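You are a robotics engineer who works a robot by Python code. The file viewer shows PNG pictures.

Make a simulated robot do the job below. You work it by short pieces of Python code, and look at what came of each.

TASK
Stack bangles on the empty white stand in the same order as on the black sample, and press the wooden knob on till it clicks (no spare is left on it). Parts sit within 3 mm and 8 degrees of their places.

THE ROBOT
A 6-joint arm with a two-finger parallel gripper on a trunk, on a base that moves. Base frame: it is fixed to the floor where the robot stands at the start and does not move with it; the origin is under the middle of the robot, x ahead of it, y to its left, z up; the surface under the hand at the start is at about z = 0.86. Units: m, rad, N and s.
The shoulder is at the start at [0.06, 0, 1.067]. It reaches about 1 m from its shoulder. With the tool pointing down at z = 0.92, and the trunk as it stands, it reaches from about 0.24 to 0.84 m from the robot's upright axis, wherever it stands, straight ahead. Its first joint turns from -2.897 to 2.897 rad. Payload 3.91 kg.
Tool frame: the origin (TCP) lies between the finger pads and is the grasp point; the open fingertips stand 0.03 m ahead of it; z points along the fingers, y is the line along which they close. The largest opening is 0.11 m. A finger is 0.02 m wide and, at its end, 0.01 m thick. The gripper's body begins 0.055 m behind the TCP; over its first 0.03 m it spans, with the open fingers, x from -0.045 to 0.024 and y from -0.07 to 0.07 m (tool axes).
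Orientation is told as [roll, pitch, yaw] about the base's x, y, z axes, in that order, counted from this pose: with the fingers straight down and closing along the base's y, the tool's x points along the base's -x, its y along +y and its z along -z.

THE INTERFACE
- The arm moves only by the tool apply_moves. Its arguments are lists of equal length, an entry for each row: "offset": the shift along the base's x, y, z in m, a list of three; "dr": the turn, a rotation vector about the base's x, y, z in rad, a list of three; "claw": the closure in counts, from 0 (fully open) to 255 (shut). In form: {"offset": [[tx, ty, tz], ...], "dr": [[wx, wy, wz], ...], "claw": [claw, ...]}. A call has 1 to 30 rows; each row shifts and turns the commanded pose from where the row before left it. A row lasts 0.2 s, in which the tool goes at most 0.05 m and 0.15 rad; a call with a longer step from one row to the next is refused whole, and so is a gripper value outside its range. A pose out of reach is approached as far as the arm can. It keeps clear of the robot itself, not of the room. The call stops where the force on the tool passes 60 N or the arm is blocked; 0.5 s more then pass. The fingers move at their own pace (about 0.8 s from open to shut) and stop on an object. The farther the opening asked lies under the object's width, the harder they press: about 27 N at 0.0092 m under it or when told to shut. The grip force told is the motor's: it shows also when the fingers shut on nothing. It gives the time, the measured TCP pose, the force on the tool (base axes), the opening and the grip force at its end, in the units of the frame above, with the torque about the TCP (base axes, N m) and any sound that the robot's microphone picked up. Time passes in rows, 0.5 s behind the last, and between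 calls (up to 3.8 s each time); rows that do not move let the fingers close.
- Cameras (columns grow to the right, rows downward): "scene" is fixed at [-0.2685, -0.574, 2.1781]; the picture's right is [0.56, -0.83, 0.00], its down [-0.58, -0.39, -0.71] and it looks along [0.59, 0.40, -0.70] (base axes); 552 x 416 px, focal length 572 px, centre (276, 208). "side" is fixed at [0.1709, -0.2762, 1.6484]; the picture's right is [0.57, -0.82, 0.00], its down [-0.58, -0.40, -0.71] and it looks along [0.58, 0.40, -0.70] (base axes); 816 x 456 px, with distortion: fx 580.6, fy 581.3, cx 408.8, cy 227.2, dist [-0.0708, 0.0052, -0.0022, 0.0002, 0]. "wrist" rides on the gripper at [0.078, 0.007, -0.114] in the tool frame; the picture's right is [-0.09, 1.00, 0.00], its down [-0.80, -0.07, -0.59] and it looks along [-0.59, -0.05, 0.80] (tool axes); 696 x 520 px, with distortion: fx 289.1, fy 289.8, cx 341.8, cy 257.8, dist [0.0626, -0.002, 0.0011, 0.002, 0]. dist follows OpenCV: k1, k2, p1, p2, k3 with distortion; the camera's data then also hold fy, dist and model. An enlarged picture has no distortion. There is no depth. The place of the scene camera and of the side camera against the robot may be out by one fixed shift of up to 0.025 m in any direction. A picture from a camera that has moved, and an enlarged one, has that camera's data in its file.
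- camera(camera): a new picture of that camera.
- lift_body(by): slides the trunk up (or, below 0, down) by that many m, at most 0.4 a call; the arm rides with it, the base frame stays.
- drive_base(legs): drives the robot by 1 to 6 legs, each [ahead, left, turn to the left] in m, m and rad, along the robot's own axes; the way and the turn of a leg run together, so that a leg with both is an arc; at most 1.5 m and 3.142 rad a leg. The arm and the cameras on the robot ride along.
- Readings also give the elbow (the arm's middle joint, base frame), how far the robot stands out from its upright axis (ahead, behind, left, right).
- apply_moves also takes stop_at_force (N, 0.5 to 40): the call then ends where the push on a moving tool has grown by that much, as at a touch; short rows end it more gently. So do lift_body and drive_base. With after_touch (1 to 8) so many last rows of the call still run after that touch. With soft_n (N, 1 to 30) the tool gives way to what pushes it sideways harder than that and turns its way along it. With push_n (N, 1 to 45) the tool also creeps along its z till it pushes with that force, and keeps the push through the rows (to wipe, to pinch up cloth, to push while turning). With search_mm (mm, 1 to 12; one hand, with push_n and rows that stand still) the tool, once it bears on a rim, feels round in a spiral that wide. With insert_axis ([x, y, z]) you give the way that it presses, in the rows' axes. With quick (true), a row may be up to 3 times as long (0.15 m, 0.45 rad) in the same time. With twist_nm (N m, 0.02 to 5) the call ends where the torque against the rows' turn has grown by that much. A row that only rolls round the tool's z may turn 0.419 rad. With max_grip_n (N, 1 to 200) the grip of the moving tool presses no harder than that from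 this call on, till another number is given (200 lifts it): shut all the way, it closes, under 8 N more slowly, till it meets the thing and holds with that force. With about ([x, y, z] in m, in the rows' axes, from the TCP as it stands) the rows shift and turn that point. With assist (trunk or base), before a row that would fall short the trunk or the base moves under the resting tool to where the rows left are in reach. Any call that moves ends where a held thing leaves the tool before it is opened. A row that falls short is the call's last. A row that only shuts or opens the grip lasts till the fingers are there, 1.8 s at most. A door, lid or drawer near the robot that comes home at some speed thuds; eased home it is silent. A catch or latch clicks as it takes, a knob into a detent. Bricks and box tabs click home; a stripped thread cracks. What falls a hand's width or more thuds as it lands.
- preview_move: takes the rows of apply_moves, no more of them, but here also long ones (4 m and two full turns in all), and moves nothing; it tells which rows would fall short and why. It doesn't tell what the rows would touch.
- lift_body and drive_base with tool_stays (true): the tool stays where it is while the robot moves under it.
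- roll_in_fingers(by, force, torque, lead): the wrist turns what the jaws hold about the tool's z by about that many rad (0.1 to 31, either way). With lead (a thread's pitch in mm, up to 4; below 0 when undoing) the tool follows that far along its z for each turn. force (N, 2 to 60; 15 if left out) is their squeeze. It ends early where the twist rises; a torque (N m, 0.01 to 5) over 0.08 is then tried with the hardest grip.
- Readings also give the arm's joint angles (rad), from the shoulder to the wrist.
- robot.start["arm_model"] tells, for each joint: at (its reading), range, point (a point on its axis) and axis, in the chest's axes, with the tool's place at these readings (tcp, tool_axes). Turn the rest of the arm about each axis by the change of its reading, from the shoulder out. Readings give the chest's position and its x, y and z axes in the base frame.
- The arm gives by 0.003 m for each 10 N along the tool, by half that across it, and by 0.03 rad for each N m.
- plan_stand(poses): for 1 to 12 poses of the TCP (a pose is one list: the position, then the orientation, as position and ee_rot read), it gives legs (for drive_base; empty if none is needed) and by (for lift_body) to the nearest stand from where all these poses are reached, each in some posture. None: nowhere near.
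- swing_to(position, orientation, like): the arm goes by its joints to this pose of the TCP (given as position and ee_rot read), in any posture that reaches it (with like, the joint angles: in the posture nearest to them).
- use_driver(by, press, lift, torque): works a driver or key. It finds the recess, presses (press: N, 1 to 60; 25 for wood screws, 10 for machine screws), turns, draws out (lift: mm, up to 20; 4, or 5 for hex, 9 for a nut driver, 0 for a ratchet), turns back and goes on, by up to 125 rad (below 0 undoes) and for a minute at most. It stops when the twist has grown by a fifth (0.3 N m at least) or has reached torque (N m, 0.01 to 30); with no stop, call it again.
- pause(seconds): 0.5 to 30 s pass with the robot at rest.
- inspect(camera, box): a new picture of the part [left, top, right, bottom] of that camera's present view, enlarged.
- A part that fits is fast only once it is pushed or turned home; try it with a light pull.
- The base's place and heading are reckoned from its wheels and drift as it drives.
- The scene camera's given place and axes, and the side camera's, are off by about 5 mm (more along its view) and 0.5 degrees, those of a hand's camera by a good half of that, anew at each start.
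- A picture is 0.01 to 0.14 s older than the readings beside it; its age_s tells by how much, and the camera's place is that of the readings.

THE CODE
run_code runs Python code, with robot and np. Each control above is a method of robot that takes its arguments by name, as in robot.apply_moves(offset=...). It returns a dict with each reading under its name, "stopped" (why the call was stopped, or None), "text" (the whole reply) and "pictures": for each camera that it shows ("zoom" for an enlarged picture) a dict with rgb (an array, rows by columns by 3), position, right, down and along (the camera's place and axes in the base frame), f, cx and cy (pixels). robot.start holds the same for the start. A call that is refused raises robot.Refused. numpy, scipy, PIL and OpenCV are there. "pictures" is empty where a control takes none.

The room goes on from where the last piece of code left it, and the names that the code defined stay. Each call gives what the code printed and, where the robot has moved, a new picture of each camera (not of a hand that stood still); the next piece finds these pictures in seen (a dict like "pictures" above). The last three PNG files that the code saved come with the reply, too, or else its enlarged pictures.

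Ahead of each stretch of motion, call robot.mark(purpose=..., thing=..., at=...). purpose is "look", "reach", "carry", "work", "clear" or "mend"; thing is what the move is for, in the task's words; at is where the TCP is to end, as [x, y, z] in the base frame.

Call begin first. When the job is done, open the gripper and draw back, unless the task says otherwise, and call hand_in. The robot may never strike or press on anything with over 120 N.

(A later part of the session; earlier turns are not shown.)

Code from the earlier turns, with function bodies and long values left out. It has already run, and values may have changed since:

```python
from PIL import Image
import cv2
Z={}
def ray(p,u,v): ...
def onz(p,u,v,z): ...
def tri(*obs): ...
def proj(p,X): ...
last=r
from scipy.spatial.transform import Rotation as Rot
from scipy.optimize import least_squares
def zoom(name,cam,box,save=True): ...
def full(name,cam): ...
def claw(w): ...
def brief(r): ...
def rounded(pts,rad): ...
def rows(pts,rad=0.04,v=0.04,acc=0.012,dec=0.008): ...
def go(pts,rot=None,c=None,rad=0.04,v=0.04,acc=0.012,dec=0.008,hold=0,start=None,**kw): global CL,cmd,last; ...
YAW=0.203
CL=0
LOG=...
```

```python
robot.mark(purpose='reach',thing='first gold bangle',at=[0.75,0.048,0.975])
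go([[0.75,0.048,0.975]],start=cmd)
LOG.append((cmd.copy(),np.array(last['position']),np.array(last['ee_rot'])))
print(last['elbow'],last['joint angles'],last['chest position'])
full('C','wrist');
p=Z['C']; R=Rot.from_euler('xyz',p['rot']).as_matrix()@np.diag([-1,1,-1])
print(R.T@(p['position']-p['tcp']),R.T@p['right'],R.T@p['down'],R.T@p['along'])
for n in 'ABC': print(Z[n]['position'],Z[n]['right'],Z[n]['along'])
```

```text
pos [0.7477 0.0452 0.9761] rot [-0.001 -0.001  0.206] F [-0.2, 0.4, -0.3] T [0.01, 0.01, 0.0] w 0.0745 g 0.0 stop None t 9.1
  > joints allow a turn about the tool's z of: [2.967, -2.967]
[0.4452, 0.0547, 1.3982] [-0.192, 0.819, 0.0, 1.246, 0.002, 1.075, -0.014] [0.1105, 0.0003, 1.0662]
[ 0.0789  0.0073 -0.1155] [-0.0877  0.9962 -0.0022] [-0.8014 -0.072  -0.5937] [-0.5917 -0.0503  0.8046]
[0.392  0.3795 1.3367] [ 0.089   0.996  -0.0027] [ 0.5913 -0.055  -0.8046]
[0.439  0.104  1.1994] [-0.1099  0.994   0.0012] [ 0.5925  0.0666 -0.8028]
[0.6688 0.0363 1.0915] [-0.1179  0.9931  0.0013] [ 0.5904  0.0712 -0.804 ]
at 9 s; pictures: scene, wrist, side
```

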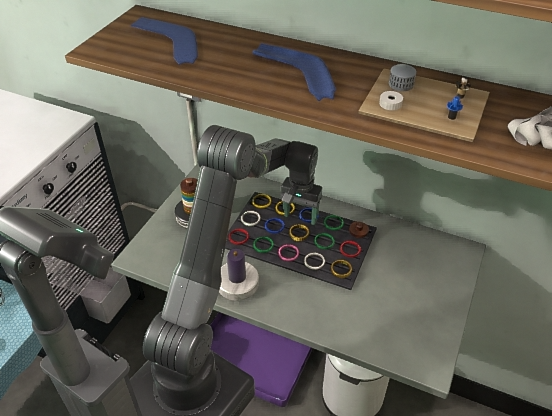

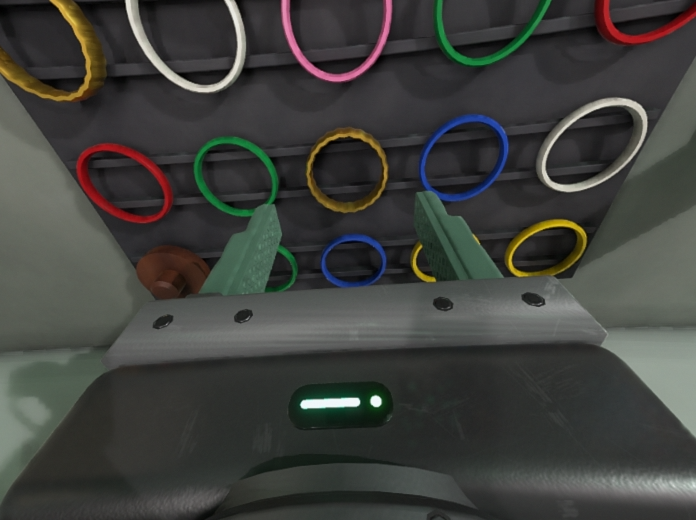

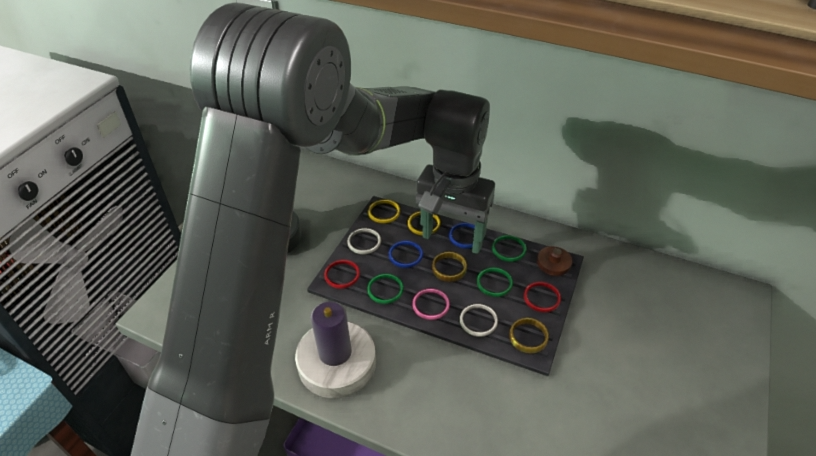

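```python
zoom('C_l','wrist',[70,125,290,235],False)
zoom('C_r','wrist',[410,90,655,210],False)
zoom('C_br','wrist',[400,205,600,295],False)
zoom('C_bm','wrist',[255,225,395,300],False)
zoom('C_f','wrist',[270,0,560,95],False)
zoom('C_fl','wrist',[0,0,255,110],False)
zoom('C_knob','wrist',[125,230,235,310])
zoom('C_m','wrist',[240,115,455,265])
zoom('C_hand','side',[405,180,505,260]);
```

```text
at 9 s; pictures: C_knob.png, C_m.png, C_hand.png
```

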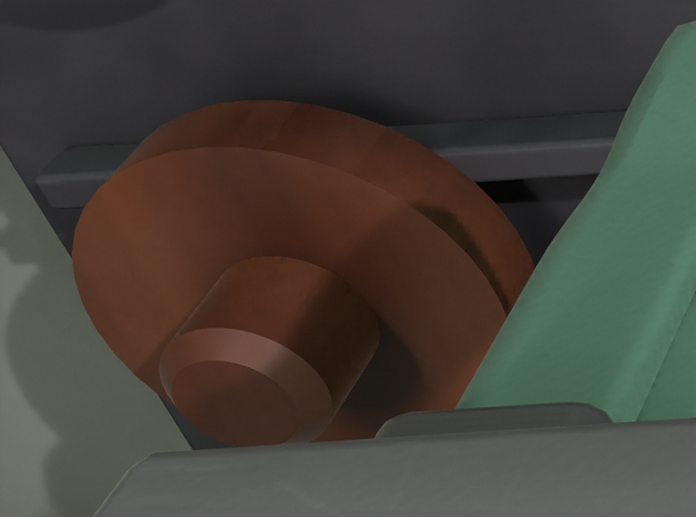

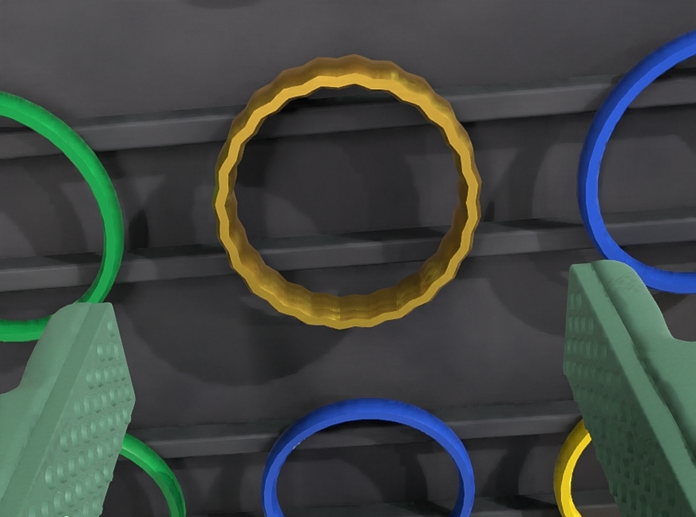

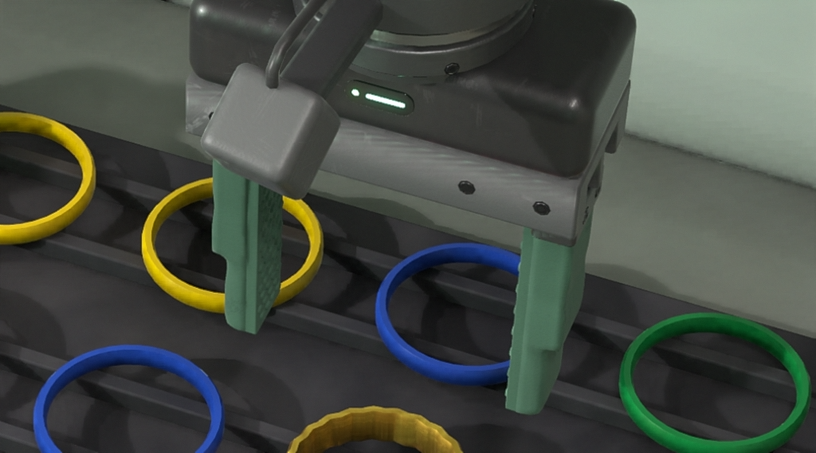

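```python
names=['y1','y2','b2','g3','w1','b1','G1','g2','r2','r1','g1','p','w2','G2']
stray=dict(y1=(258,71),y2=(348,97),b2=(441,124),g3=(538,153),w1=(213,137),b1=(307,166),G1=(405,194),g2=(506,229),r2=(614,263),r1=(164,211),g1=(261,244),p=(363,278),w2=(470,315),G2=(584,349))
obs=[(n,'s_tray',*v) for n,v in stray.items()]
obs+=[('r2','C',125,183),('g2','C',237,177),('G1','C',347,170),('b1','C',464,158),('w1','C',592,145),('b2','C',353,260),('y1','C',546,248),
('G2','B_l',172,265),('g1','B_r',287,249),('r1','B_r',499,234),('w2','B_l',380,245),
('G2','A_tray',98,304),('w2','A_tray',195,276),('p','A_tray',294,249),('w1','A_tray',562,290),('r2','A_tray',183,383),
('peg','A_tray',153,73),('peg','B_stand',329,396),('peg','s_stand',367,62),
('sk','A_sample',354,432),('sk','s_sample',342,53),('sk','B_sample',512,470),
('kn','C_knob',241,403),('kn','s_knob',503,159),
('c2','A_tray',18,258),('c2','B_l',27,157),('c2','s_tray',629,436)]
def corr(p,c):
    # c: shift in camera axes (3), turn in camera axes (3)
    R=np.c_[p['right'],p['down'],p['along']]; U,_,Vt=np.linalg.svd(R); R=U@Vt
    q=dict(p); q['position']=p['position']+R@c[:3]; R2=R@Rot.from_rotvec(c[3:6]).as_matrix()
    q['right'],q['down'],q['along']=R2.T; return q
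pn=sorted({o[0] for o in obs})
X0={n:(tri(*[(Z[o[1]],o[2],o[3]) for o in obs if o[0]==n])[0] if n not in stray else onz(Z['s_tray'],*stray[n],0.88)) for n in pn}
def res(x):
    cs,cw=x[:6],x[6:12]; X=dict(zip(pn,x[13:].reshape(-1,3))); r=[]
    for n,k,u,v in obs:
        p=corr(Z[k],cs if k.startswith('s_') else cw); r+=list((proj(p,X[n])[0]-[u,v])/p['f']/0.0015)
    for n in names: r.append((X[n][2]-x[12]-(0.003 if n[0]=='G' else 0))/0.0003)
    r+=list(cs[:3]/0.015)+list(cs[3:]/0.008)+list(cw[:3]/0.003)+list(cw[3:]/0.005)
    return np.array(r)
s=least_squares(res,np.r_[np.zeros(12),0.878,np.array([X0[n] for n in pn]).ravel()],loss='soft_l1')
cs,cw=s.x[:6],s.x[6:12]; X=dict(zip(pn,s.x[13:].reshape(-1,3)))
print(cs,cw,s.x[12],np.std(s.fun))
for n in pn: print(n,X[n])
```

```text
[-0.0042  0.0159  0.0051  0.0019 -0.0038  0.0063] [-0.0033 -0.     -0.0006 -0.0003 -0.0051  0.002 ] 0.8834064686264038 0.39771194931693493
G1 [0.7417 0.0447 0.8864]
G2 [ 0.689  -0.1321  0.8864]
b1 [0.7256 0.1256 0.8834]
b2 [0.8235 0.0605 0.8834]
c2 [ 0.6557 -0.1838  0.8701]
g1 [0.6415 0.1081 0.8834]
g2 [ 0.7575 -0.0351  0.8834]
g3 [ 0.8399 -0.0186  0.8834]
kn [ 0.8572 -0.0978  0.9087]
p [0.6584 0.0282 0.8834]
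peg [0.4958 0.093  0.9964]
r1 [0.6261 0.1882 0.8834]
r2 [ 0.7726 -0.1158  0.8834]
sk [0.6351 0.3717 1.0157]
w1 [0.7098 0.2053 0.8835]
w2 [ 0.6731 -0.0522  0.8834]
y1 [0.792  0.2208 0.8834]
y2 [0.8084 0.1408 0.8834]
at 9 s; pictures: none, as the robot has not moved
```

```python
from scipy.ndimage import map_coordinates, gaussian_filter
def samp(img,pts):
    return np.stack([map_coordinates(img[...,c],[pts[...,1]-0.5,pts[...,0]-0.5],order=1,mode='nearest') for c in range(3)],-1)
def rays(p,uv):
    d=((uv[:,0]-p['cx'])/p['f'])[:,None]*p['right']+((uv[:,1]-p['cy'])/p['f'])[:,None]*p['down']+p['along']
    return np.array(p['position']),d
def iscol(c,k):
    c=np.asarray(c,float); r,g,b=c[...,0],c[...,1],c[...,2]
    if k=='r': return (r>80)&(g<0.45*r)&(b<0.5*r)
    if k=='g': return (g>55)&(r<0.5*g)&(b<0.7*g)
    if k=='b': return (b>75)&(r<0.55*b)&(g<0.7*b)
    if k=='y': return (r>100)&(b<0.45*r)&(g>0.65*r)
    if k=='G': return (r>55)&(b<0.55*r)&(g>0.55*r)
    if k=='p': return (r>130)&(g<0.7*r)&(b>0.5*r)
    if k=='w': return (c.min(-1)>115)&(r>0.9*g)
def ring_edges(p,C,k,rm=0.0275,n=72):
    img=p['rgb'].astype(float); H,W=img.shape[:2]; out=[];inn=[]
    a=np.linspace(0,2*np.pi,n,endpoint=False)
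    f=lambda a:proj(p,C+rm*np.c_[np.cos(a),np.sin(a),0*a])
    m=f(a); t=f(a+0.01)-m; N=np.c_[t[:,1],-t[:,0]]; N/=np.linalg.norm(N,axis=1)[:,None]
    N*=np.sign(((m-m.mean(0))*N).sum(1))[:,None]
    mm=p['f']/((C-p['position'])@p['along'])*0.001; L=int(mm*(11 if k=='G' else 8))+6
    ts=np.arange(-L,L+0.01,0.25)
    for i in range(n):
        pts=m[i]+ts[:,None]*N[i]
        if pts.min()<1 or pts[:,0].max()>W-1 or pts[:,1].max()>H-1: continue
        c=samp(img,pts); ok=np.where(iscol(c,k))[0]
        if len(ok)<mm*1.8*4 or ok[0]<17 or ok[-1]>len(ts)-18: continue
        for j,sg,lst in ((ok[-1],1,out),(ok[0],-1,inn)):
            bg=c[j+sg*14]; fg=c[j-sg*10]
            if bg.max()>105 or bg.max()-bg.min()>20: continue
            idx=j+sg*np.arange(-10,15); w=np.clip(((c[idx]-bg)@(fg-bg))/((fg-bg)@(fg-bg)),0,1)
            lst.append(m[i]+N[i]*(ts[j]+sg*(-10.5+w.sum())*0.25))
    return np.array(out).reshape(-1,2),np.array(inn).reshape(-1,2)
def circ_edges(p,C,r,win=6,n=90,sel=None,thr=2.0):
    img=gaussian_filter(p['rgb'].astype(float),(0.7,0.7,0)); H,W=img.shape[:2]; out=[]
    a=np.linspace(0,2*np.pi,n,endpoint=False)
    if sel is not None:
        v=p['position']-C; a0=np.arctan2(v[1],v[0]); a=a0+np.linspace(sel[0],sel[1],n)
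    f=lambda a:proj(p,C+r*np.c_[np.cos(a),np.sin(a),0*a])
    m=f(a); t=f(a+0.01)-m; N=np.c_[t[:,1],-t[:,0]]; N/=np.linalg.norm(N,axis=1)[:,None]
    ts=np.arange(-win,win+.01,0.25)
    for i in range(n):
        pts=m[i]+ts[:,None]*N[i]
        if pts.min()<1 or pts[:,0].max()>W-1 or pts[:,1].max()>H-1: continue
        g=np.linalg.norm(gaussian_filter(np.gradient(samp(img,pts),axis=0),(2,0)),axis=1)*4; j=g.argmax()
        if g[j]>thr and 2<j<len(ts)-3: out.append(pts[j])
    return np.array(out).reshape(-1,2)
def rad(p,uv,c,z):
    o,d=rays(p,uv); Q=o+d*((z-o[2])/d[:,2])[:,None]; return np.linalg.norm(Q[:,:2]-c[:2],axis=1)
def res_out(p,uv,c,z0,h,ro,bul):
    return np.min([rad(p,uv,c,z0+h*t)-(ro-bul*(2*t-1)**2) for t in np.linspace(0,1,9)],axis=0)
def res_in(p,uv,c,z0,h,ri):
    return np.max([rad(p,uv,c,z0+h*t)-ri for t in (0,1)],axis=0)
isside=lambda k:k.startswith('s_') or Z[k].get('cam')=='side'
E=[]
for k in ['s_t1','s_t2','s_t3','s_knob','A_tray','B_l','B_r','C_l','C_r','C_br','C_bm','C_f','C_fl','C_m']:
    p=corr(Z[k],cs if isside(k) else cw); got=[]
    for n in names:
        o,i=ring_edges(p,X[n],n[0])
        if len(o)>20 and len(i)>20: E.append((k,n,o,i)); got.append((n,len(o)))
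    print(k,got)
def unpack(x):
    return dict(cs=x[:6],cw=x[6:12],z0=x[12],thin=x[13:17],gold=x[17:21],dp={v:x[21+6*i:27+6*i] for i,v in enumerate('ABC')},c=dict(zip(names,x[39:67].reshape(-1,2))),pts=dict(zip(['peg','sk','kn'],x[67:76].reshape(-1,3))))
def cam(k,U): return corr(Z[k],U['cs'] if isside(k) else U['cw']+U['dp'].get(k.split('_')[0],0))
def res2(x):
    U=unpack(x); r=[]; cams={}
    for k,n,o,i in E:
        if k not in cams: cams[k]=cam(k,U)
        p=cams[k]; h,ro,bul,ri=U['gold'] if n[0]=='G' else U['thin']; sg=0.0012 if n[0]=='G' else 0.0005
        r+=[res_out(p,o,U['c'][n],U['z0'],h,ro,bul)/sg,res_in(p,i,U['c'][n],U['z0'],h,ri)/sg]
    for n,k,u,v in obs:
        if n in U['pts']: p=cam(k,U); r.append((proj(p,U['pts'][n])[0]-[u+.5,v+.5])/1.2)
    r+=[U['cs'][:3]/0.015,U['cs'][3:]/0.008,U['cw'][:3]/0.003,U['cw'][3:]/0.005]
    for v in U['dp'].values(): r+=[v[:3]/0.0004,v[3:]/0.001]
    return np.concatenate(r)
x0=np.r_[cs,cw,0.88,0.0065,0.0295,0.0008,0.026,0.012,0.0295,0.0005,0.026,np.zeros(18),np.array([X[n][:2] for n in names]).ravel(),X['peg'],X['sk'],X['kn']]
s2=least_squares(res2,x0,loss='soft_l1',x_scale=0.001,max_nfev=25); U=unpack(s2.x)
for k,v in U.items(): print(k,v)
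print(np.median(abs(s2.fun))*0.5,'mm')
```

```text
s_t1 [('y1', 65), ('y2', 63), ('b2', 65), ('w1', 56), ('b1', 70), ('G1', 46)]
s_t2 [('b1', 44), ('G1', 48), ('r1', 72), ('g1', 72), ('p', 64)]
s_t3 [('G1', 41), ('g2', 72), ('r2', 72), ('p', 59), ('w2', 72), ('G2', 72)]
s_knob [('g3', 71), ('g2', 69), ('r2', 40)]
A_tray [('y1', 43), ('y2', 30), ('w1', 72), ('b1', 28), ('g2', 34), ('r2', 60), ('r1', 40), ('g1', 32), ('p', 67), ('w2', 72), ('G2', 56)]
B_l [('r2', 37), ('p', 28), ('w2', 47), ('G2', 64)]
B_r [('w1', 37), ('b1', 37), ('G1', 24), ('r1', 65), ('g1', 72), ('p', 28)]
C_l [('g2', 65), ('r2', 65)]
C_r [('w1', 45), ('b1', 59)]
C_br [('y1', 31)]
C_bm [('b2', 60)]
C_f [('b1', 67), ('G1', 56), ('g1', 33), ('p', 27)]
C_fl [('g2', 24), ('w2', 43), ('G2', 29)]
C_m [('b2', 36), ('b1', 24), ('G1', 72), ('g2', 25)]
cs [-0.0031  0.0085  0.0108 -0.0001 -0.0036  0.0078]
cw [-0.0012  0.004   0.0015 -0.0015 -0.0038  0.0012]
z0 0.8815734663975211
thin [0.0054 0.0296 0.0005 0.0261]
gold [0.0111 0.0294 0.0005 0.0257]
dp {'A': array([-0.0003, -0.0004,  0.0003, -0.0001,  0.0014, -0.0002]), 'B': array([ 0.0002,  0.0012,  0.0001, -0.0003, -0.0008,  0.    ]), 'C': array([ 0.    , -0.0001, -0.0003,  0.0004, -0.0003,  0.0002])}
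c {'y1': array([0.7993, 0.2238]), 'y2': array([0.815 , 0.1439]), 'b2': array([0.8307, 0.064 ]), 'g3': array([ 0.8463, -0.016 ]), 'w1': array([0.7164, 0.2078]), 'b1': array([0.7321, 0.1276]), 'G1': array([0.7478, 0.0476]), 'g2': array([ 0.7635, -0.0323]), 'r2': array([ 0.7793, -0.1123]), 'r1': array([0.6334, 0.1913]), 'g1': array([0.6491, 0.1113]), 'p': array([0.6649, 0.0313]), 'w2': array([ 0.6806, -0.0487]), 'G2': array([ 0.6964, -0.1286])}
pts {'peg': array([0.5014, 0.0961, 0.9982]), 'sk': array([0.64  , 0.3741, 1.0179]), 'kn': array([ 0.8618, -0.0952,  0.9095])}
0.10644965728127606 mm
at 9 s; pictures: none, as the robot has not moved
```

```python
zoom('C_fL','wrist',[145,195,305,335]); zoom('C_fR','wrist',[400,180,555,315]); zoom('C_hand2','side',[410,195,495,258]);
```

```text
at 9 s; pictures: C_fL.png, C_fR.png, C_hand2.png
```

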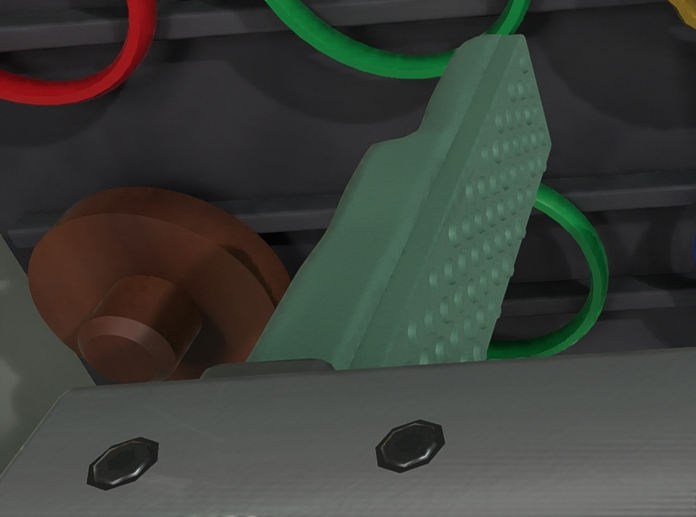

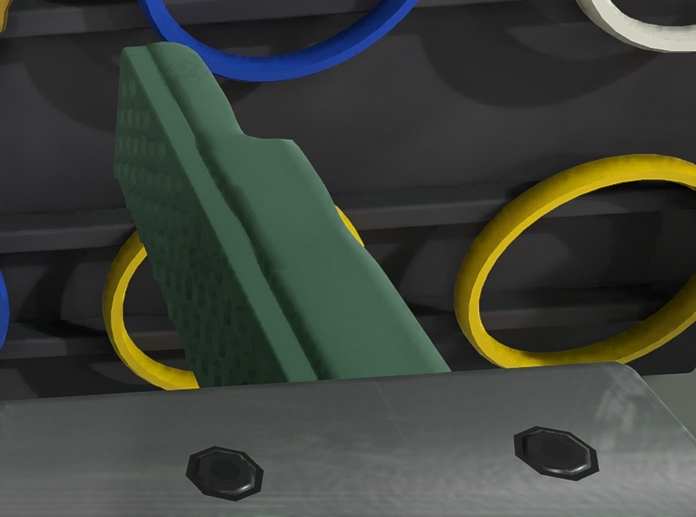

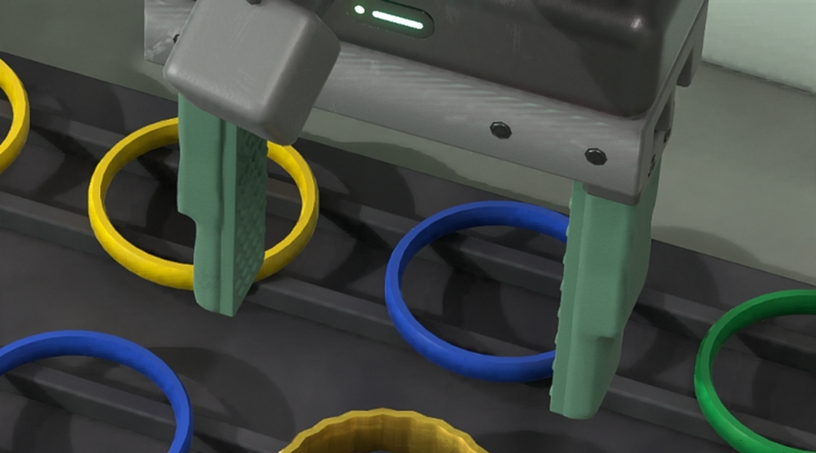

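```python
D=np.diag([-1.,1,-1])
def orth(R): u,_,v=np.linalg.svd(R); return u@v
Rtc=orth(np.mean([(Rot.from_euler('xyz',Z[n]['rot']).as_matrix()@D).T@np.c_[Z[n]['right'],Z[n]['down'],Z[n]['along']] for n in 'ABC'],0)); ttc=np.array([0.0783,0.007,-0.1143])
def tool(p):
    R=orth(np.c_[p['right'],p['down'],p['along']])@Rtc.T; return p['position']-R@ttc,R
def toolpose(p):
    t,R=tool(p); return t,Rot.from_matrix(R@D).as_euler('xyz')
for n,l in zip('ABC',LOG): print(n,*toolpose(Z[n]),l)
hobs=[('C_fL','f',1,-1,524,35),('C_fL','f',-1,-1,552,146),('C_fR','f',1,1,122,48),('C_fR','f',-1,1,114,170),
('C_fL','s',1,-1,123,463),('C_fL','s',0,-1,410.5,445.5),('C_fR','s',0,1,225.5,473),('C_fR','s',1,1,556.5,453),
('C_hand2','f',1,1,232,316),('C_hand2','f',1,-1,550,411),('C_hand2','s',1,-1,596,157),('C_hand2','s',0,-1,500.5,130),
('B_hand','f',1,1,307,302),('B_hand','f',-1,1,342,252),('B_hand','f',1,-1,548,384),('B_hand','s',1,-1,517,186),('B_hand','s',0,-1,443,162),('B_hand','s',1,1,268,107),
('A_hand','f',1,1,356,316),('A_hand','f',-1,1,393,295),('A_hand','s',1,-1,392,208),('A_hand','s',0,-1,358,191),('A_hand','s',0,1,277,152),('A_hand','s',1,1,246,137)]
# stand rims
SE=[]
for k in ['s_stand','A_stand','B_stand']:
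    p=cam(k,U); c=U['pts']['peg']
    if k=='B_stand':
        print('top',rad(p,np.array([[226,375.],[437,375],[331,264]]),c,0.987),'base',rad(p,np.array([[148,255.],[551,280],[340,43]]),c,0.9))
print(tri((cam('s_stand',U),370,84),(cam('B_stand',U),331,377)))
print('roll foot',tri((cam('s_stand',U),398,243),(cam('A_stand',U),360,265)))
for z in (0.895,0.9,0.905,0.91): print(z,rad(cam('s_stand',U),np.array([[237,262.],[400,389],[563,240]]),c,z),rad(cam('s_stand',U),np.array([[398,303.],[469,240]]),c,z))
```

```text
A [0.4701 0.372  1.2223] [-0.0042  0.0019 -0.0005] (array([0.4703, 0.3732, 1.2223]), array([0.4703, 0.3732, 1.2223]), array([-0.003,  0.002,  0.   ]))
B [0.5173 0.1126 1.0852] [-0.0005 -0.0014  0.1988] (array([0.52 , 0.115, 1.085]), array([0.5181, 0.113 , 1.0857]), array([-0.001,  0.   ,  0.199]))
C [0.7468 0.0455 0.9772] [-0.0003  0.0005  0.2068] (array([0.75 , 0.048, 0.975]), array([0.7477, 0.0452, 0.9761]), array([-0.001, -0.001,  0.206]))
top [0.0223 0.0217 0.022 ] base [0.0558 0.0561 0.0567]
(array([0.5003, 0.0956, 0.9893]), array([0.0003, 0.0003]))
roll foot (array([0.4993, 0.0959, 0.8962]), array([0.0015, 0.0015]))
0.895 [0.0563 0.057  0.0576] [0.0239 0.0246]
0.9 [0.0557 0.0599 0.058 ] [0.027  0.0252]
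0.905 [0.0553 0.0628 0.0586] [0.0302 0.0263]
0.91 [0.055  0.0658 0.0594] [0.0333 0.0277]
at 9 s; pictures: none, as the robot has not moved
```

```python
c=np.array([0.5005,0.0958])
SE=[]
for k in ['s_stand','A_stand','B_stand']:
    p=cam(k,U)
    SE+=[(k,0,circ_edges(p,np.r_[c,0.9882],0.022,8)),(k,1,circ_edges(p,np.r_[c,0.8945],0.0572,4,sel=(-1.8,1.8))),(k,2,circ_edges(p,np.r_[c,0.8945],0.0245,8,n=40,sel=(-1.0,1.0)))]
print([(k,i,len(e)) for k,i,e in SE])
def toolU(v,U):
    return tool(corr(Z[v],U['dp'][v]))
def res3(x):
    U=unpack(x); r=[res2(x)]
    a,dl,sx,s0,s1,sz=x[76:82]; zt,zb,rt,rb,rr=x[82:87]; c=U['pts']['peg']
    for k,i,e in SE:
        z,r_=[(zt,rt),(zb,rb),(zb,rr)][i]; r.append((rad(cam(k,U),e,c,z)-r_)/0.0005)
    for k,ty,i,sg,u,v in hobs:
        t,R=toolU(k[0],U); P=np.array([i*a,sg*(Z[k]['w']/2+dl),0.03]) if ty=='f' else np.array([sx,sg*(s1 if i else s0),sz])
        r.append((proj(cam(k,U),t+R@P)[0]-[u+.5,v+.5])/0.6)
    r.append([dl/0.0005])
    return np.concatenate(r)
s3=least_squares(res3,np.r_[s2.x,0.01,0,0.02,0.025,0.05,-0.063,0.988,0.895,0.022,0.057,0.0245],loss='soft_l1',x_scale=0.001,max_nfev=30); U=unpack(s3.x)
for k,v in U.items(): print(k,v)
print(s3.x[76:]); print((s3.fun[-49:-1]*0.6).round(1).reshape(-1,2).T)
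pc=cam('C_m',U)
for z in (0.8815,): print('rails',[ (onz(pc,530,v,U['z0'])[:2]-U['c']['G1'])@[np.cos(.195),np.sin(.195)] for v in (93,110,226,240)])
print('tray top',tri((cam('A_tray',U),18,258),(cam('B_l',U),27,157),(cam('s_tray',U),629,436)))
d=U['c']['r1']-U['c']['G2']; print('yaw',np.arctan2(-d[0],d[1]))
```

```text
[('s_stand', 0, 84), ('s_stand', 1, 32), ('s_stand', 2, 40), ('A_stand', 0, 85), ('A_stand', 1, 34), ('A_stand', 2, 40), ('B_stand', 0, 66), ('B_stand', 1, 38), ('B_stand', 2, 40)]
cs [-0.003   0.0116  0.0096  0.0006 -0.005   0.0056]
cw [-0.0019  0.0011  0.0003 -0.0016 -0.0031 -0.0015]
z0 0.8808482546133832
thin [0.0054 0.0296 0.0004 0.0261]
gold [0.0111 0.0294 0.0005 0.0257]
dp {'A': array([-0.0014, -0.0003,  0.0001,  0.0005,  0.0021,  0.0004]), 'B': array([ 0.0001,  0.0014,  0.0002, -0.    , -0.0004,  0.0006]), 'C': array([ 0.0003, -0.0001, -0.0003, -0.0005,  0.0005,  0.0008])}
c {'y1': array([0.7961, 0.2235]), 'y2': array([0.812 , 0.1436]), 'b2': array([0.828 , 0.0637]), 'g3': array([ 0.8438, -0.0162]), 'w1': array([0.7133, 0.2071]), 'b1': array([0.7291, 0.1271]), 'G1': array([0.7451, 0.0471]), 'g2': array([ 0.761 , -0.0327]), 'r2': array([ 0.7769, -0.1127]), 'r1': array([0.6303, 0.1904]), 'g1': array([0.6462, 0.1105]), 'p': array([0.6622, 0.0306]), 'w2': array([ 0.6781, -0.0493]), 'G2': array([ 0.6941, -0.1292])}
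pts {'peg': array([0.4984, 0.0948, 0.9981]), 'sk': array([0.6366, 0.3733, 1.017 ]), 'kn': array([ 0.8594, -0.0953,  0.9088])}
[ 0.0097  0.0009  0.0235  0.0251  0.0458 -0.0637  0.9879  0.895   0.0219  0.0566  0.0246]
[[ -0.1  -0.3   0.1   0.    0.5  -0.1  -0.1   0.1   0.3  -0.    0.    0.1   0.7   1.5   0.8  -0.2  -0.1 -69.1  -1.9   0.6   0.3  -0.3   0.1  -0.7]
 [ -0.6  -0.    0.   -0.1   0.2   0.1  -0.   -0.3   0.6  -0.7  -0.9  -0.2  -0.1   2.9  -0.6   0.2   0.8 -21.4  -0.4  -0.9   0.3   0.5   0.3  -0.1]]
rails [np.float64(-0.01839729334383257), np.float64(-0.01485377660363003), np.float64(0.011439272280966849), np.float64(0.014886242666920195)]
tray top (array([ 0.6597, -0.1813,  0.8705]), array([0.0003, 0.0003, 0.0001]))
yaw 0.19696145730537734
at 9 s; pictures: none, as the robot has not moved
```

```python
hobs[17]=('B_hand','s',0,1,268,107)
s3=least_squares(res3,s3.x,loss='soft_l1',x_scale=0.001,max_nfev=20); U=unpack(s3.x)
print(U['cw'],U['dp'],U['z0'],U['c']['G1'],U['pts'],s3.x[76:])
cs,cw=U['cs'],U['cw']
p=cam('s_sample2',U); c=U['pts']['sk'][:2]; v=p['position'][:2]-c; v/=np.linalg.norm(v)
zs=np.arange(0.888,1.002,0.001); pts=proj(p,np.c_[np.tile(c+v*0.0293,(len(zs),1)),zs]); col=samp(p['rgb'].astype(float),pts)
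print(' '.join(f"{z*1000:.0f}{''.join(k for k in 'rgbyGw' if iscol(cc,k))}" for z,cc in zip(zs,col)))
```

```text
[-0.0019  0.0011  0.0002 -0.0014 -0.003  -0.0016] {'A': array([-0.0013, -0.0003,  0.0001,  0.0005,  0.0021,  0.0004]), 'B': array([ 0.0001,  0.0014,  0.0002,  0.0001, -0.0004,  0.0006]), 'C': array([ 0.0003, -0.0001, -0.0002, -0.0006,  0.0005,  0.0009])} 0.8809270850367958 [0.745  0.0471] {'peg': array([0.4983, 0.0948, 0.9981]), 'sk': array([0.6365, 0.3733, 1.0171]), 'kn': array([ 0.8593, -0.0953,  0.9089])} [ 0.0097  0.001   0.0234  0.0252  0.0459 -0.0637  0.9879  0.8951  0.0219  0.0567  0.0247]
888 889 890 891 892 893 894 895 896 897 898 899 900 901 902G 903G 904G 905G 906G 907yG 908yG 909yG 910 911r 912r 913r 914r 915r 916r 917 918g 919g 920g 921g 922g 923g 924G 925r 926r 927r 928r 929r 930r 931 932 933w 934w 935w 936w 937w 938G 939yG 940yG 941yG 942yG 943yG 944yG 945G 946w 947w 948w 949w 950w 951w 952 953g 954g 955g 956g 957g 958g 959 960b 961b 962b 963b 964b 965b 966 967g 968g 969g 970g 971g 972g 973g 974G 975G 976yG 977yG 978yG 979yG 980yG 981yG 982yG 983yG 984yG 985yG 986yG 987 988 989G 990G 991G 992G 993G 994G 995G 996G 997G 998G 999G 1000G 1001G
at 9 s; pictures: none, as the robot has not moved
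```

```python
YAW=0.197
def now():
    p=last['pictures']['wrist'] if 'wrist' in last['pictures'] else robot.camera(camera='wrist')['pictures']['wrist']
    return toolpose(p)
def go(pts,rot=None,c=None,rad=0.04,v=0.04,acc=0.012,dec=0.008,hold=0,start=None,tail=None,pre=0,**kw):
    global last,CL,cmd
    p0,e0=now()
    if start is not None: p0=np.array(start)
    Q,u=rows([p0]+list(pts),rad,v,acc,dec)
    off=np.diff(Q,axis=0)
    rv=np.zeros(3) if rot is None else (Rot.from_euler('xyz',rot)*Rot.from_euler('xyz',e0).inv()).as_rotvec()
    dr=np.outer(np.diff(u),rv)
    if c is not None: CL=c
    off=np.r_[np.zeros((pre,3)),off,np.zeros((hold,3))]; dr=np.r_[np.zeros((pre,3)),dr,np.zeros((hold,3))]
    last=robot.apply_moves(offset=off.tolist(),dr=dr.tolist(),claw=[CL]*len(off),**kw)
    cmd=np.array(pts[-1],float)
    brief(last); t,e=now(); print('   cam-tcp',t,e,'err mm',((t-cmd)*1000).round(1)); return last
def grip(c,**kw):
    global last,CL
    CL=c; last=robot.apply_moves(offset=[[0,0,0]],dr=[[0,0,0]],claw=[c],**kw); brief(last); return last
def brief(r):
    print('pos',np.array(r['position']),'rot',np.array(r['ee_rot']),'F',r['contact_force'],'T',r['wrist_torque'],'w',r['gripper_width'],'g',r['finger_force'],'stop',r['stopped'],'t',r['time_s'])
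    known=('time_s','position','ee_rot','contact_force','wrist_torque','gripper_width','finger_force','joint','elbow','trunk travel','robot x','stands out','chest')
    for l in r['text'].split('\n'):
        if not l.startswith(known): print('  >',l)
def fit_ring(p,C,k,freez=True):
    h,ro,bul,ri=U['gold'] if k=='G' else U['thin']; C=np.array(C,float)
    for it in range(2):
        o,i=ring_edges(p,C,k)
        if len(o)+len(i)<20: return None,0,0
        f=lambda x:np.r_[res_out(p,o,x,x[2]-h/2,h,ro,bul),res_in(p,i,x,x[2]-h/2,h,ri),(x[2]-C[2])*(0.01 if freez else 100)]/0.0003
        s=least_squares(f,C,loss='soft_l1',x_scale=0.001); C=s.x
    return C,len(o)+len(i),np.median(abs(s.fun))*0.3
T=np.r_[U['c']['G1'],0.912]
robot.mark(purpose='reach',thing='first gold bangle',at=T.tolist())
go([T+[0,0,0.03],T],rot=[0,0,YAW],rad=0.015,v=0.025,dec=0.005)
p=zoom('D_m','wrist',[235,140,460,295]); zoom('D_hand','side',[400,225,500,295])
C,n,e=fit_ring(corr(p,cw),np.r_[U['c']['G1'],0.8865],'G'); t,R=tool(p); print(C,n,e,'in tool',R.T@(C-t))
```

```text
pos [0.7477 0.0487 0.9109] rot [ 0.    -0.001  0.196] F [-0.2, 0.4, -0.1] T [0.03, 0.03, -0.01] w 0.0745 g 0.0 stop None t 10.8
   cam-tcp [0.7463 0.0483 0.9098] [-0.0014  0.0003  0.1966] err mm [ 1.2  1.1 -2.2]
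[0.7457 0.047  0.8837] 132 0.19419714238269603 in tool [ 0.0008 -0.0011  0.0261]
at 11 s; pictures: scene, wrist, side, D_m.png, D_hand.png
```

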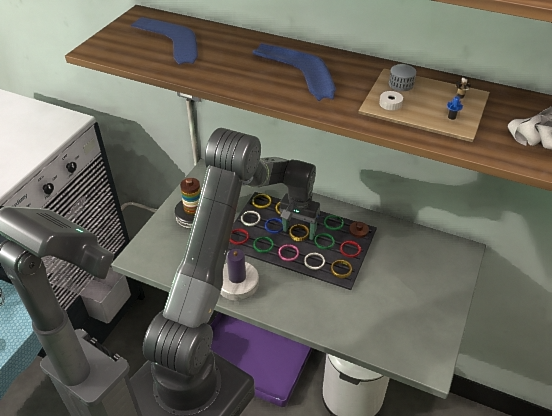

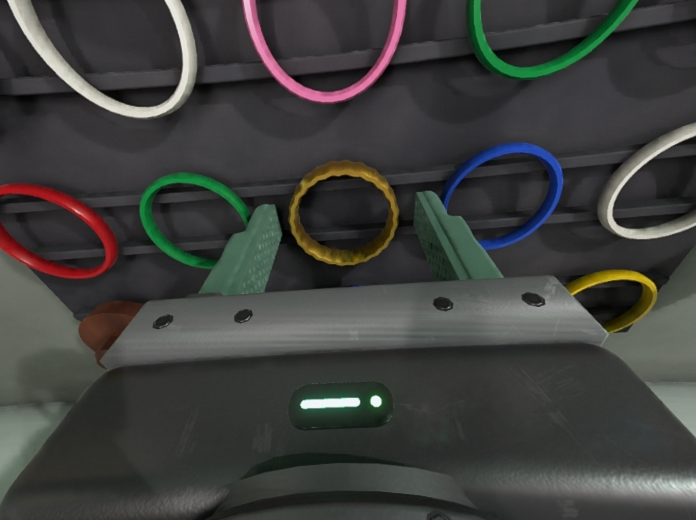

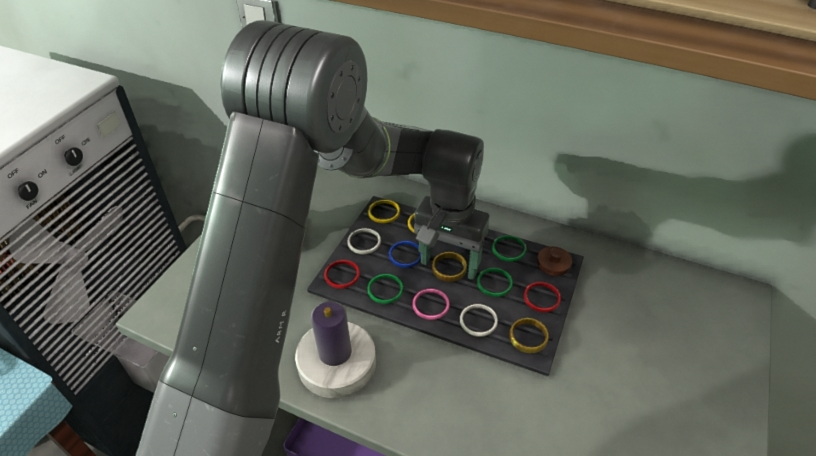

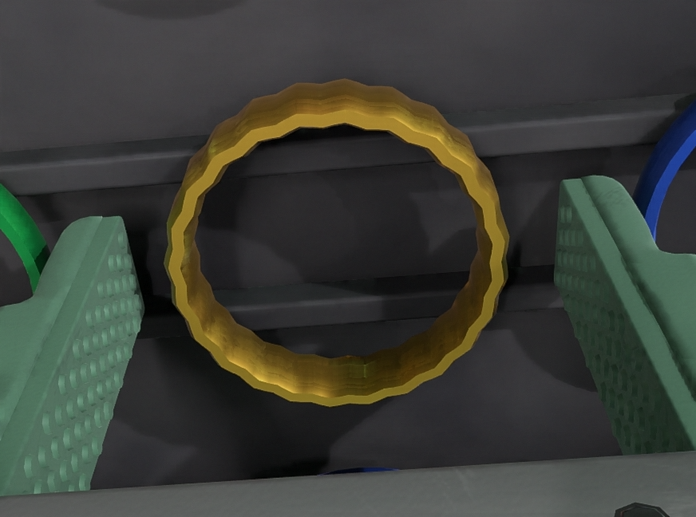

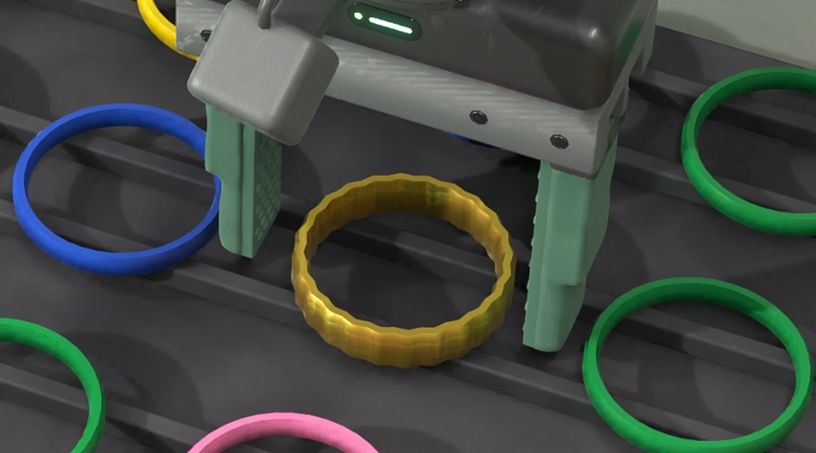

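```python
grip(255,max_grip_n=9)
p=zoom('E_m','wrist',[255,140,440,285]); zoom('E_hand','side',[400,225,500,295])
C,n,e=fit_ring(corr(p,cw),np.r_[U['c']['G1'],0.8865],'G'); t,R=tool(p); print(C,n,e,'in tool',R.T@(C-t),toolpose(p))
```

```text
pos [0.7476 0.0482 0.9111] rot [ 0.001 -0.001  0.196] F [-0.6, 0.4, 0.3] T [-0.01, 0.02, 0.03] w 0.0591 g 7.9 stop None t 12.5
  > mean force: [0.06, 0.25, 0.12]
[0.746  0.0463 0.8852] 124 0.19102961735928406 in tool [ 0.0008 -0.0001  0.0261] (array([0.7468, 0.0465, 0.9113]), array([0.0012, 0.0013, 0.1975]))
at 13 s; pictures: scene, wrist, side, E_m.png, E_hand.png
```

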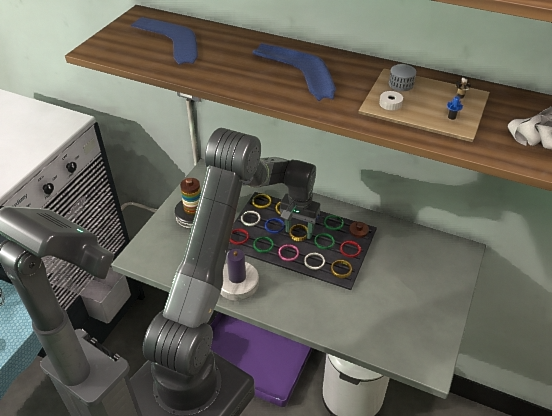

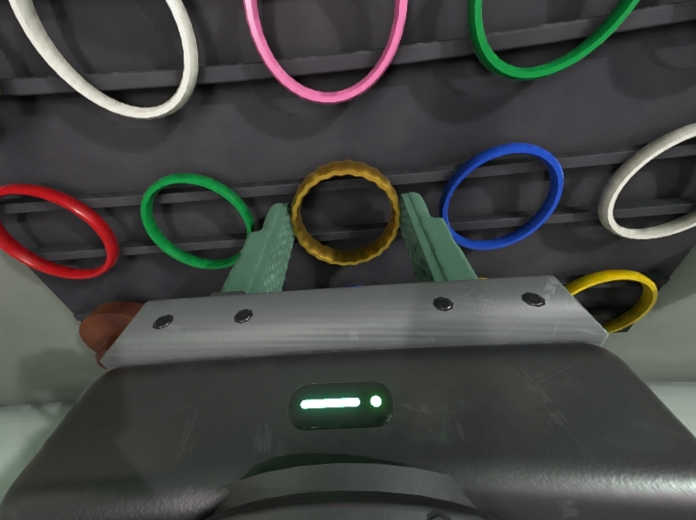

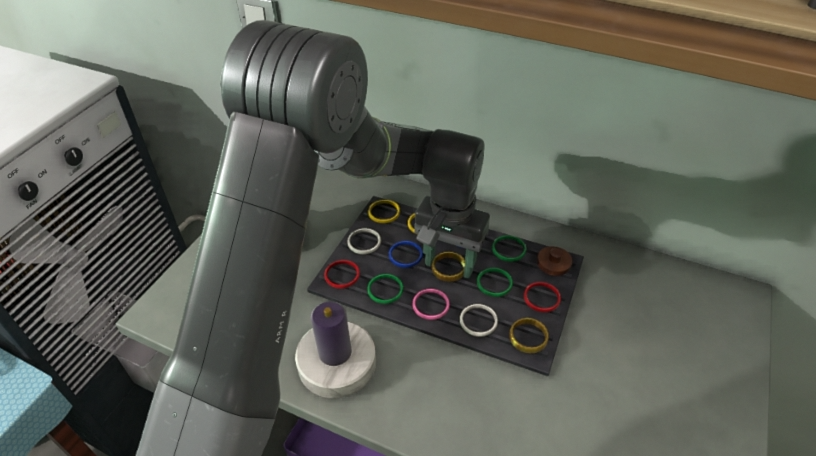

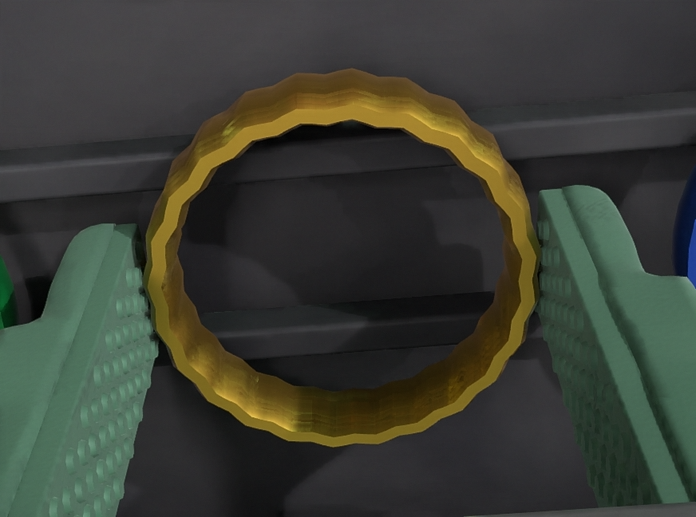

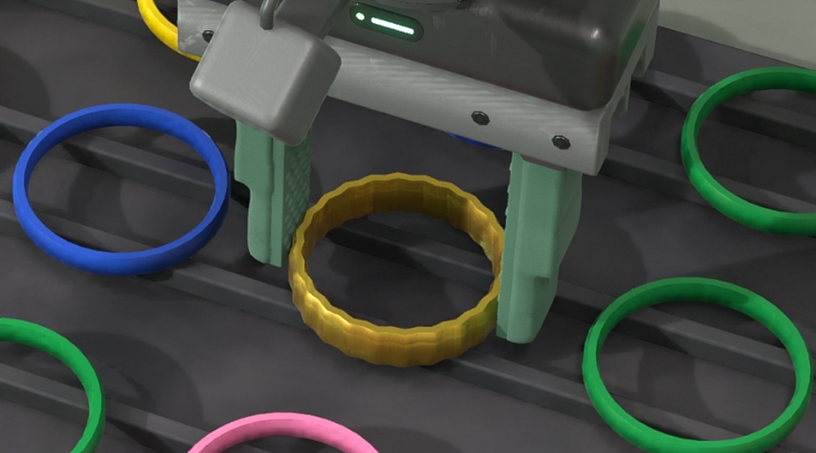

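```python
RT=Rot.from_euler('z',YAW).as_matrix()@D
cur=np.r_[U['c']['G1'],0.8865]-RT@np.array([0.0008,-0.0011,0.0261])
S=np.array([0.4983,0.0948]); ZT=0.9879; ZB=0.8955; ZP=0.9981
def go(pts,c=None,rad=0.04,v=0.04,acc=0.012,dec=0.008,hold=0,pre=0,**kw):
    global last,CL,cur
    Q,u=rows([cur]+list(pts),rad,v,acc,dec)
    off=np.r_[np.zeros((pre,3)),np.diff(Q,axis=0),np.zeros((hold,3))]
    if c is not None: CL=c
    last=robot.apply_moves(offset=off.tolist(),dr=np.zeros_like(off).tolist(),claw=[CL]*len(off),**kw)
    cur=np.array(pts[-1],float) if not last['stopped'] else np.array(last['position'])
    brief(last); print('   reading-aim mm',((np.array(last['position'])-cur)*1000).round(1)); return last
def intool(p):
    # the wrist picture in a level frame that has its origin at the TCP
    q=dict(p); R=RT@Rtc; q['position']=RT@ttc; q['right'],q['down'],q['along']=R.T; return corr(q,cw)
held=RT@np.array([0.0008,-0.0001,0.0261])
H=np.r_[S-held[:2],1.040]
robot.mark(purpose='carry',thing='first gold bangle',at=[H[0],H[1],0.947])
go([cur+[0,0,0.06],np.r_[H[:2]+(cur[:2]-H[:2])*0.3,1.055],H+[0,0,0.015],H],rad=[0.045,0.06,0.014],dec=0.006)
zoom('F_m','wrist',[255,120,440,285]); zoom('F_hand','side',[275,260,385,350]);
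```

```text
pos [0.4999 0.0958 1.0391] rot [ 0.001 -0.001  0.196] F [0.4, -0.3, -0.3] T [0.0, 0.01, 0.02] w 0.0591 g 7.5 stop None t 15.4
   reading-aim mm [ 0.8  0.7 -0.9]
at 15 s; pictures: scene, wrist, side, F_m.png, F_hand.png
```

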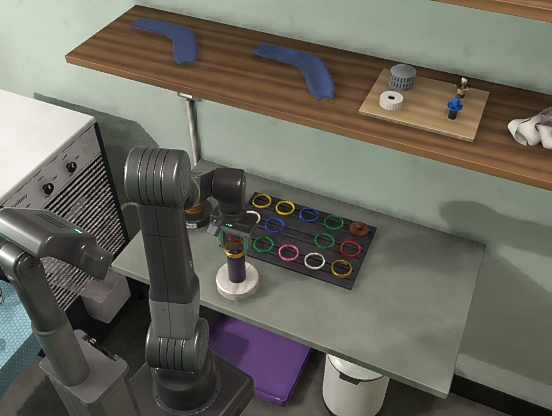

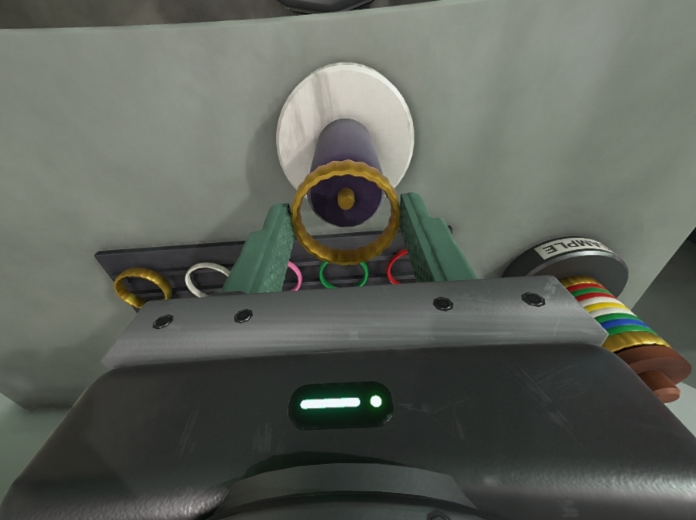

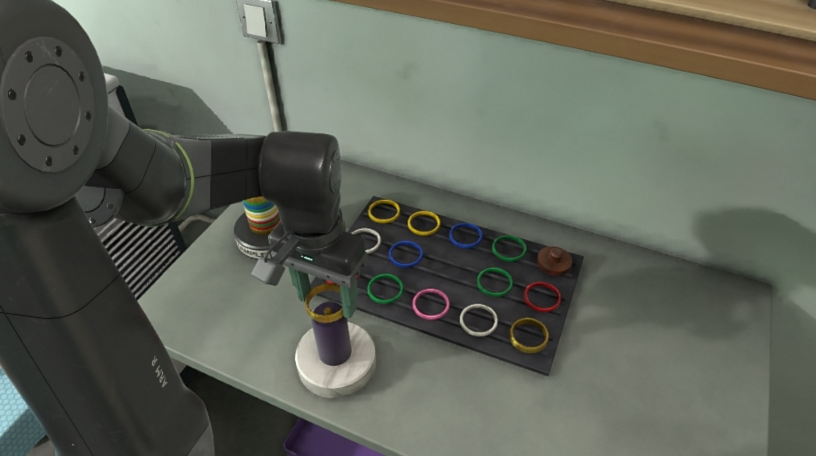

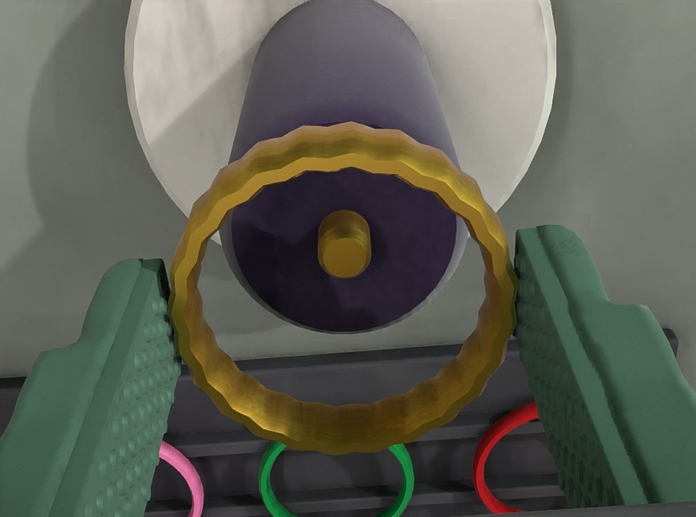

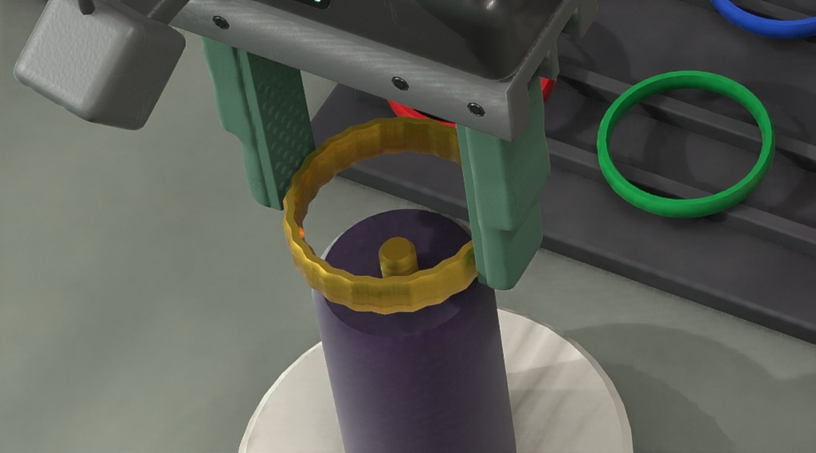

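```python
def fit_stand(p,T0,show=None,foot=True):
    q=intool(p); T=np.array(T0,float)
    for win in (7,4):
        specs=[(ZT,0.0219,(1.6,2*np.pi-1.6),1.0),(0.8951,0.0567,(-1.9,1.9),1.5)]+([(0.8951,0.0247,(-1,1),2)] if foot else [])
        ed=[(z,r_,circ_edges(q,np.r_[S,z]-T,r_,win if z>0.9 else min(win,4),sel=sel,thr=th)) for z,r_,sel,th in specs]
        f=lambda x:np.concatenate([(rad(q,e,S-x[:2],z-x[2])-r_)/0.0002 for z,r_,e in ed]+[(x-T0)/0.003])
        s=least_squares(f,T,loss='cauchy',x_scale=0.001); T=s.x
    if show:
        im=p['rgb'].copy(); a=np.linspace(0,6.283,90)
        for z,r_ in [(ZT,0.0219),(0.8951,0.0567),(ZP,0.004)]:
            for u,v in proj(q,np.r_[S,z]-T+r_*np.c_[np.cos(a),np.sin(a),0*a]): cv2.circle(im,(int(u),int(v)),0,(255,0,0),-1)
        Image.fromarray(im).save(show)
    return T,[len(e[2]) for e in ed],round(np.median(abs(s.fun))*0.2,2)
T,n,e=fit_stand(Z['F_m'],cur,'fit.png'); print(T,n,e,(T-cur)*1000)
q=intool(Z['F_m']); print('peg by wrist',(onz(q,344.5,258.5,ZP-T[2])[:2]+T[:2]-S)*1000)
ps=corr(Z['F_hand'],cs)
SCR=np.array([[0.0234,-0.0459,-0.0637],[0.0234,-0.0252,-0.0637],[0.0234,0.0252,-0.0637]])
print(proj(ps,T+SCR@RT.T),'seen (475.5,109.5),(400.5,83.5),(221,22.5)',proj(ps,np.r_[S,ZP]),'seen 397.5,249.5', 'px/mm',ps['f']/820)
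```

```text
[0.5001 0.0948 1.0386] [82, 34, 52] 0.16 [ 1.0257 -0.2795 -1.4293]
peg by wrist [-0.252   0.1602]
[[475.3732 111.5934]
 [399.2252  85.6347]
 [219.1552  24.2492]] seen (475.5,109.5),(400.5,83.5),(221,22.5) [[396.1612 249.444 ]] seen 397.5,249.5 px/mm 3.523292682926829
at 15 s; pictures: fit.png
```

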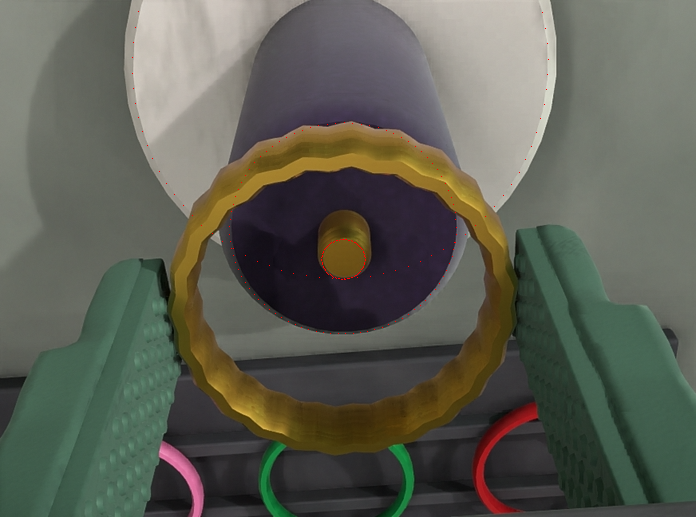

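```python
cur=np.array([0.5002,0.0948,1.039])
go([np.r_[H[:2],1.026],np.r_[H[:2],0.947]],rad=0.005,v=0.005,acc=0.005,dec=0.004,stop_at_force=4)
zoom('G_m','wrist',[245,150,450,300]); zoom('G_hand','side',[280,290,390,400]);
```

```text
pos [0.498  0.0957 0.947 ] rot [ 0.001 -0.001  0.196] F [0.3, 0.5, -0.8] T [-0.01, 0.02, 0.04] w 0.0591 g 7.5 stop None t 19.8
   reading-aim mm [-1.1  0.6  0. ]
at 20 s; pictures: scene, wrist, side, G_m.png, G_hand.png
```

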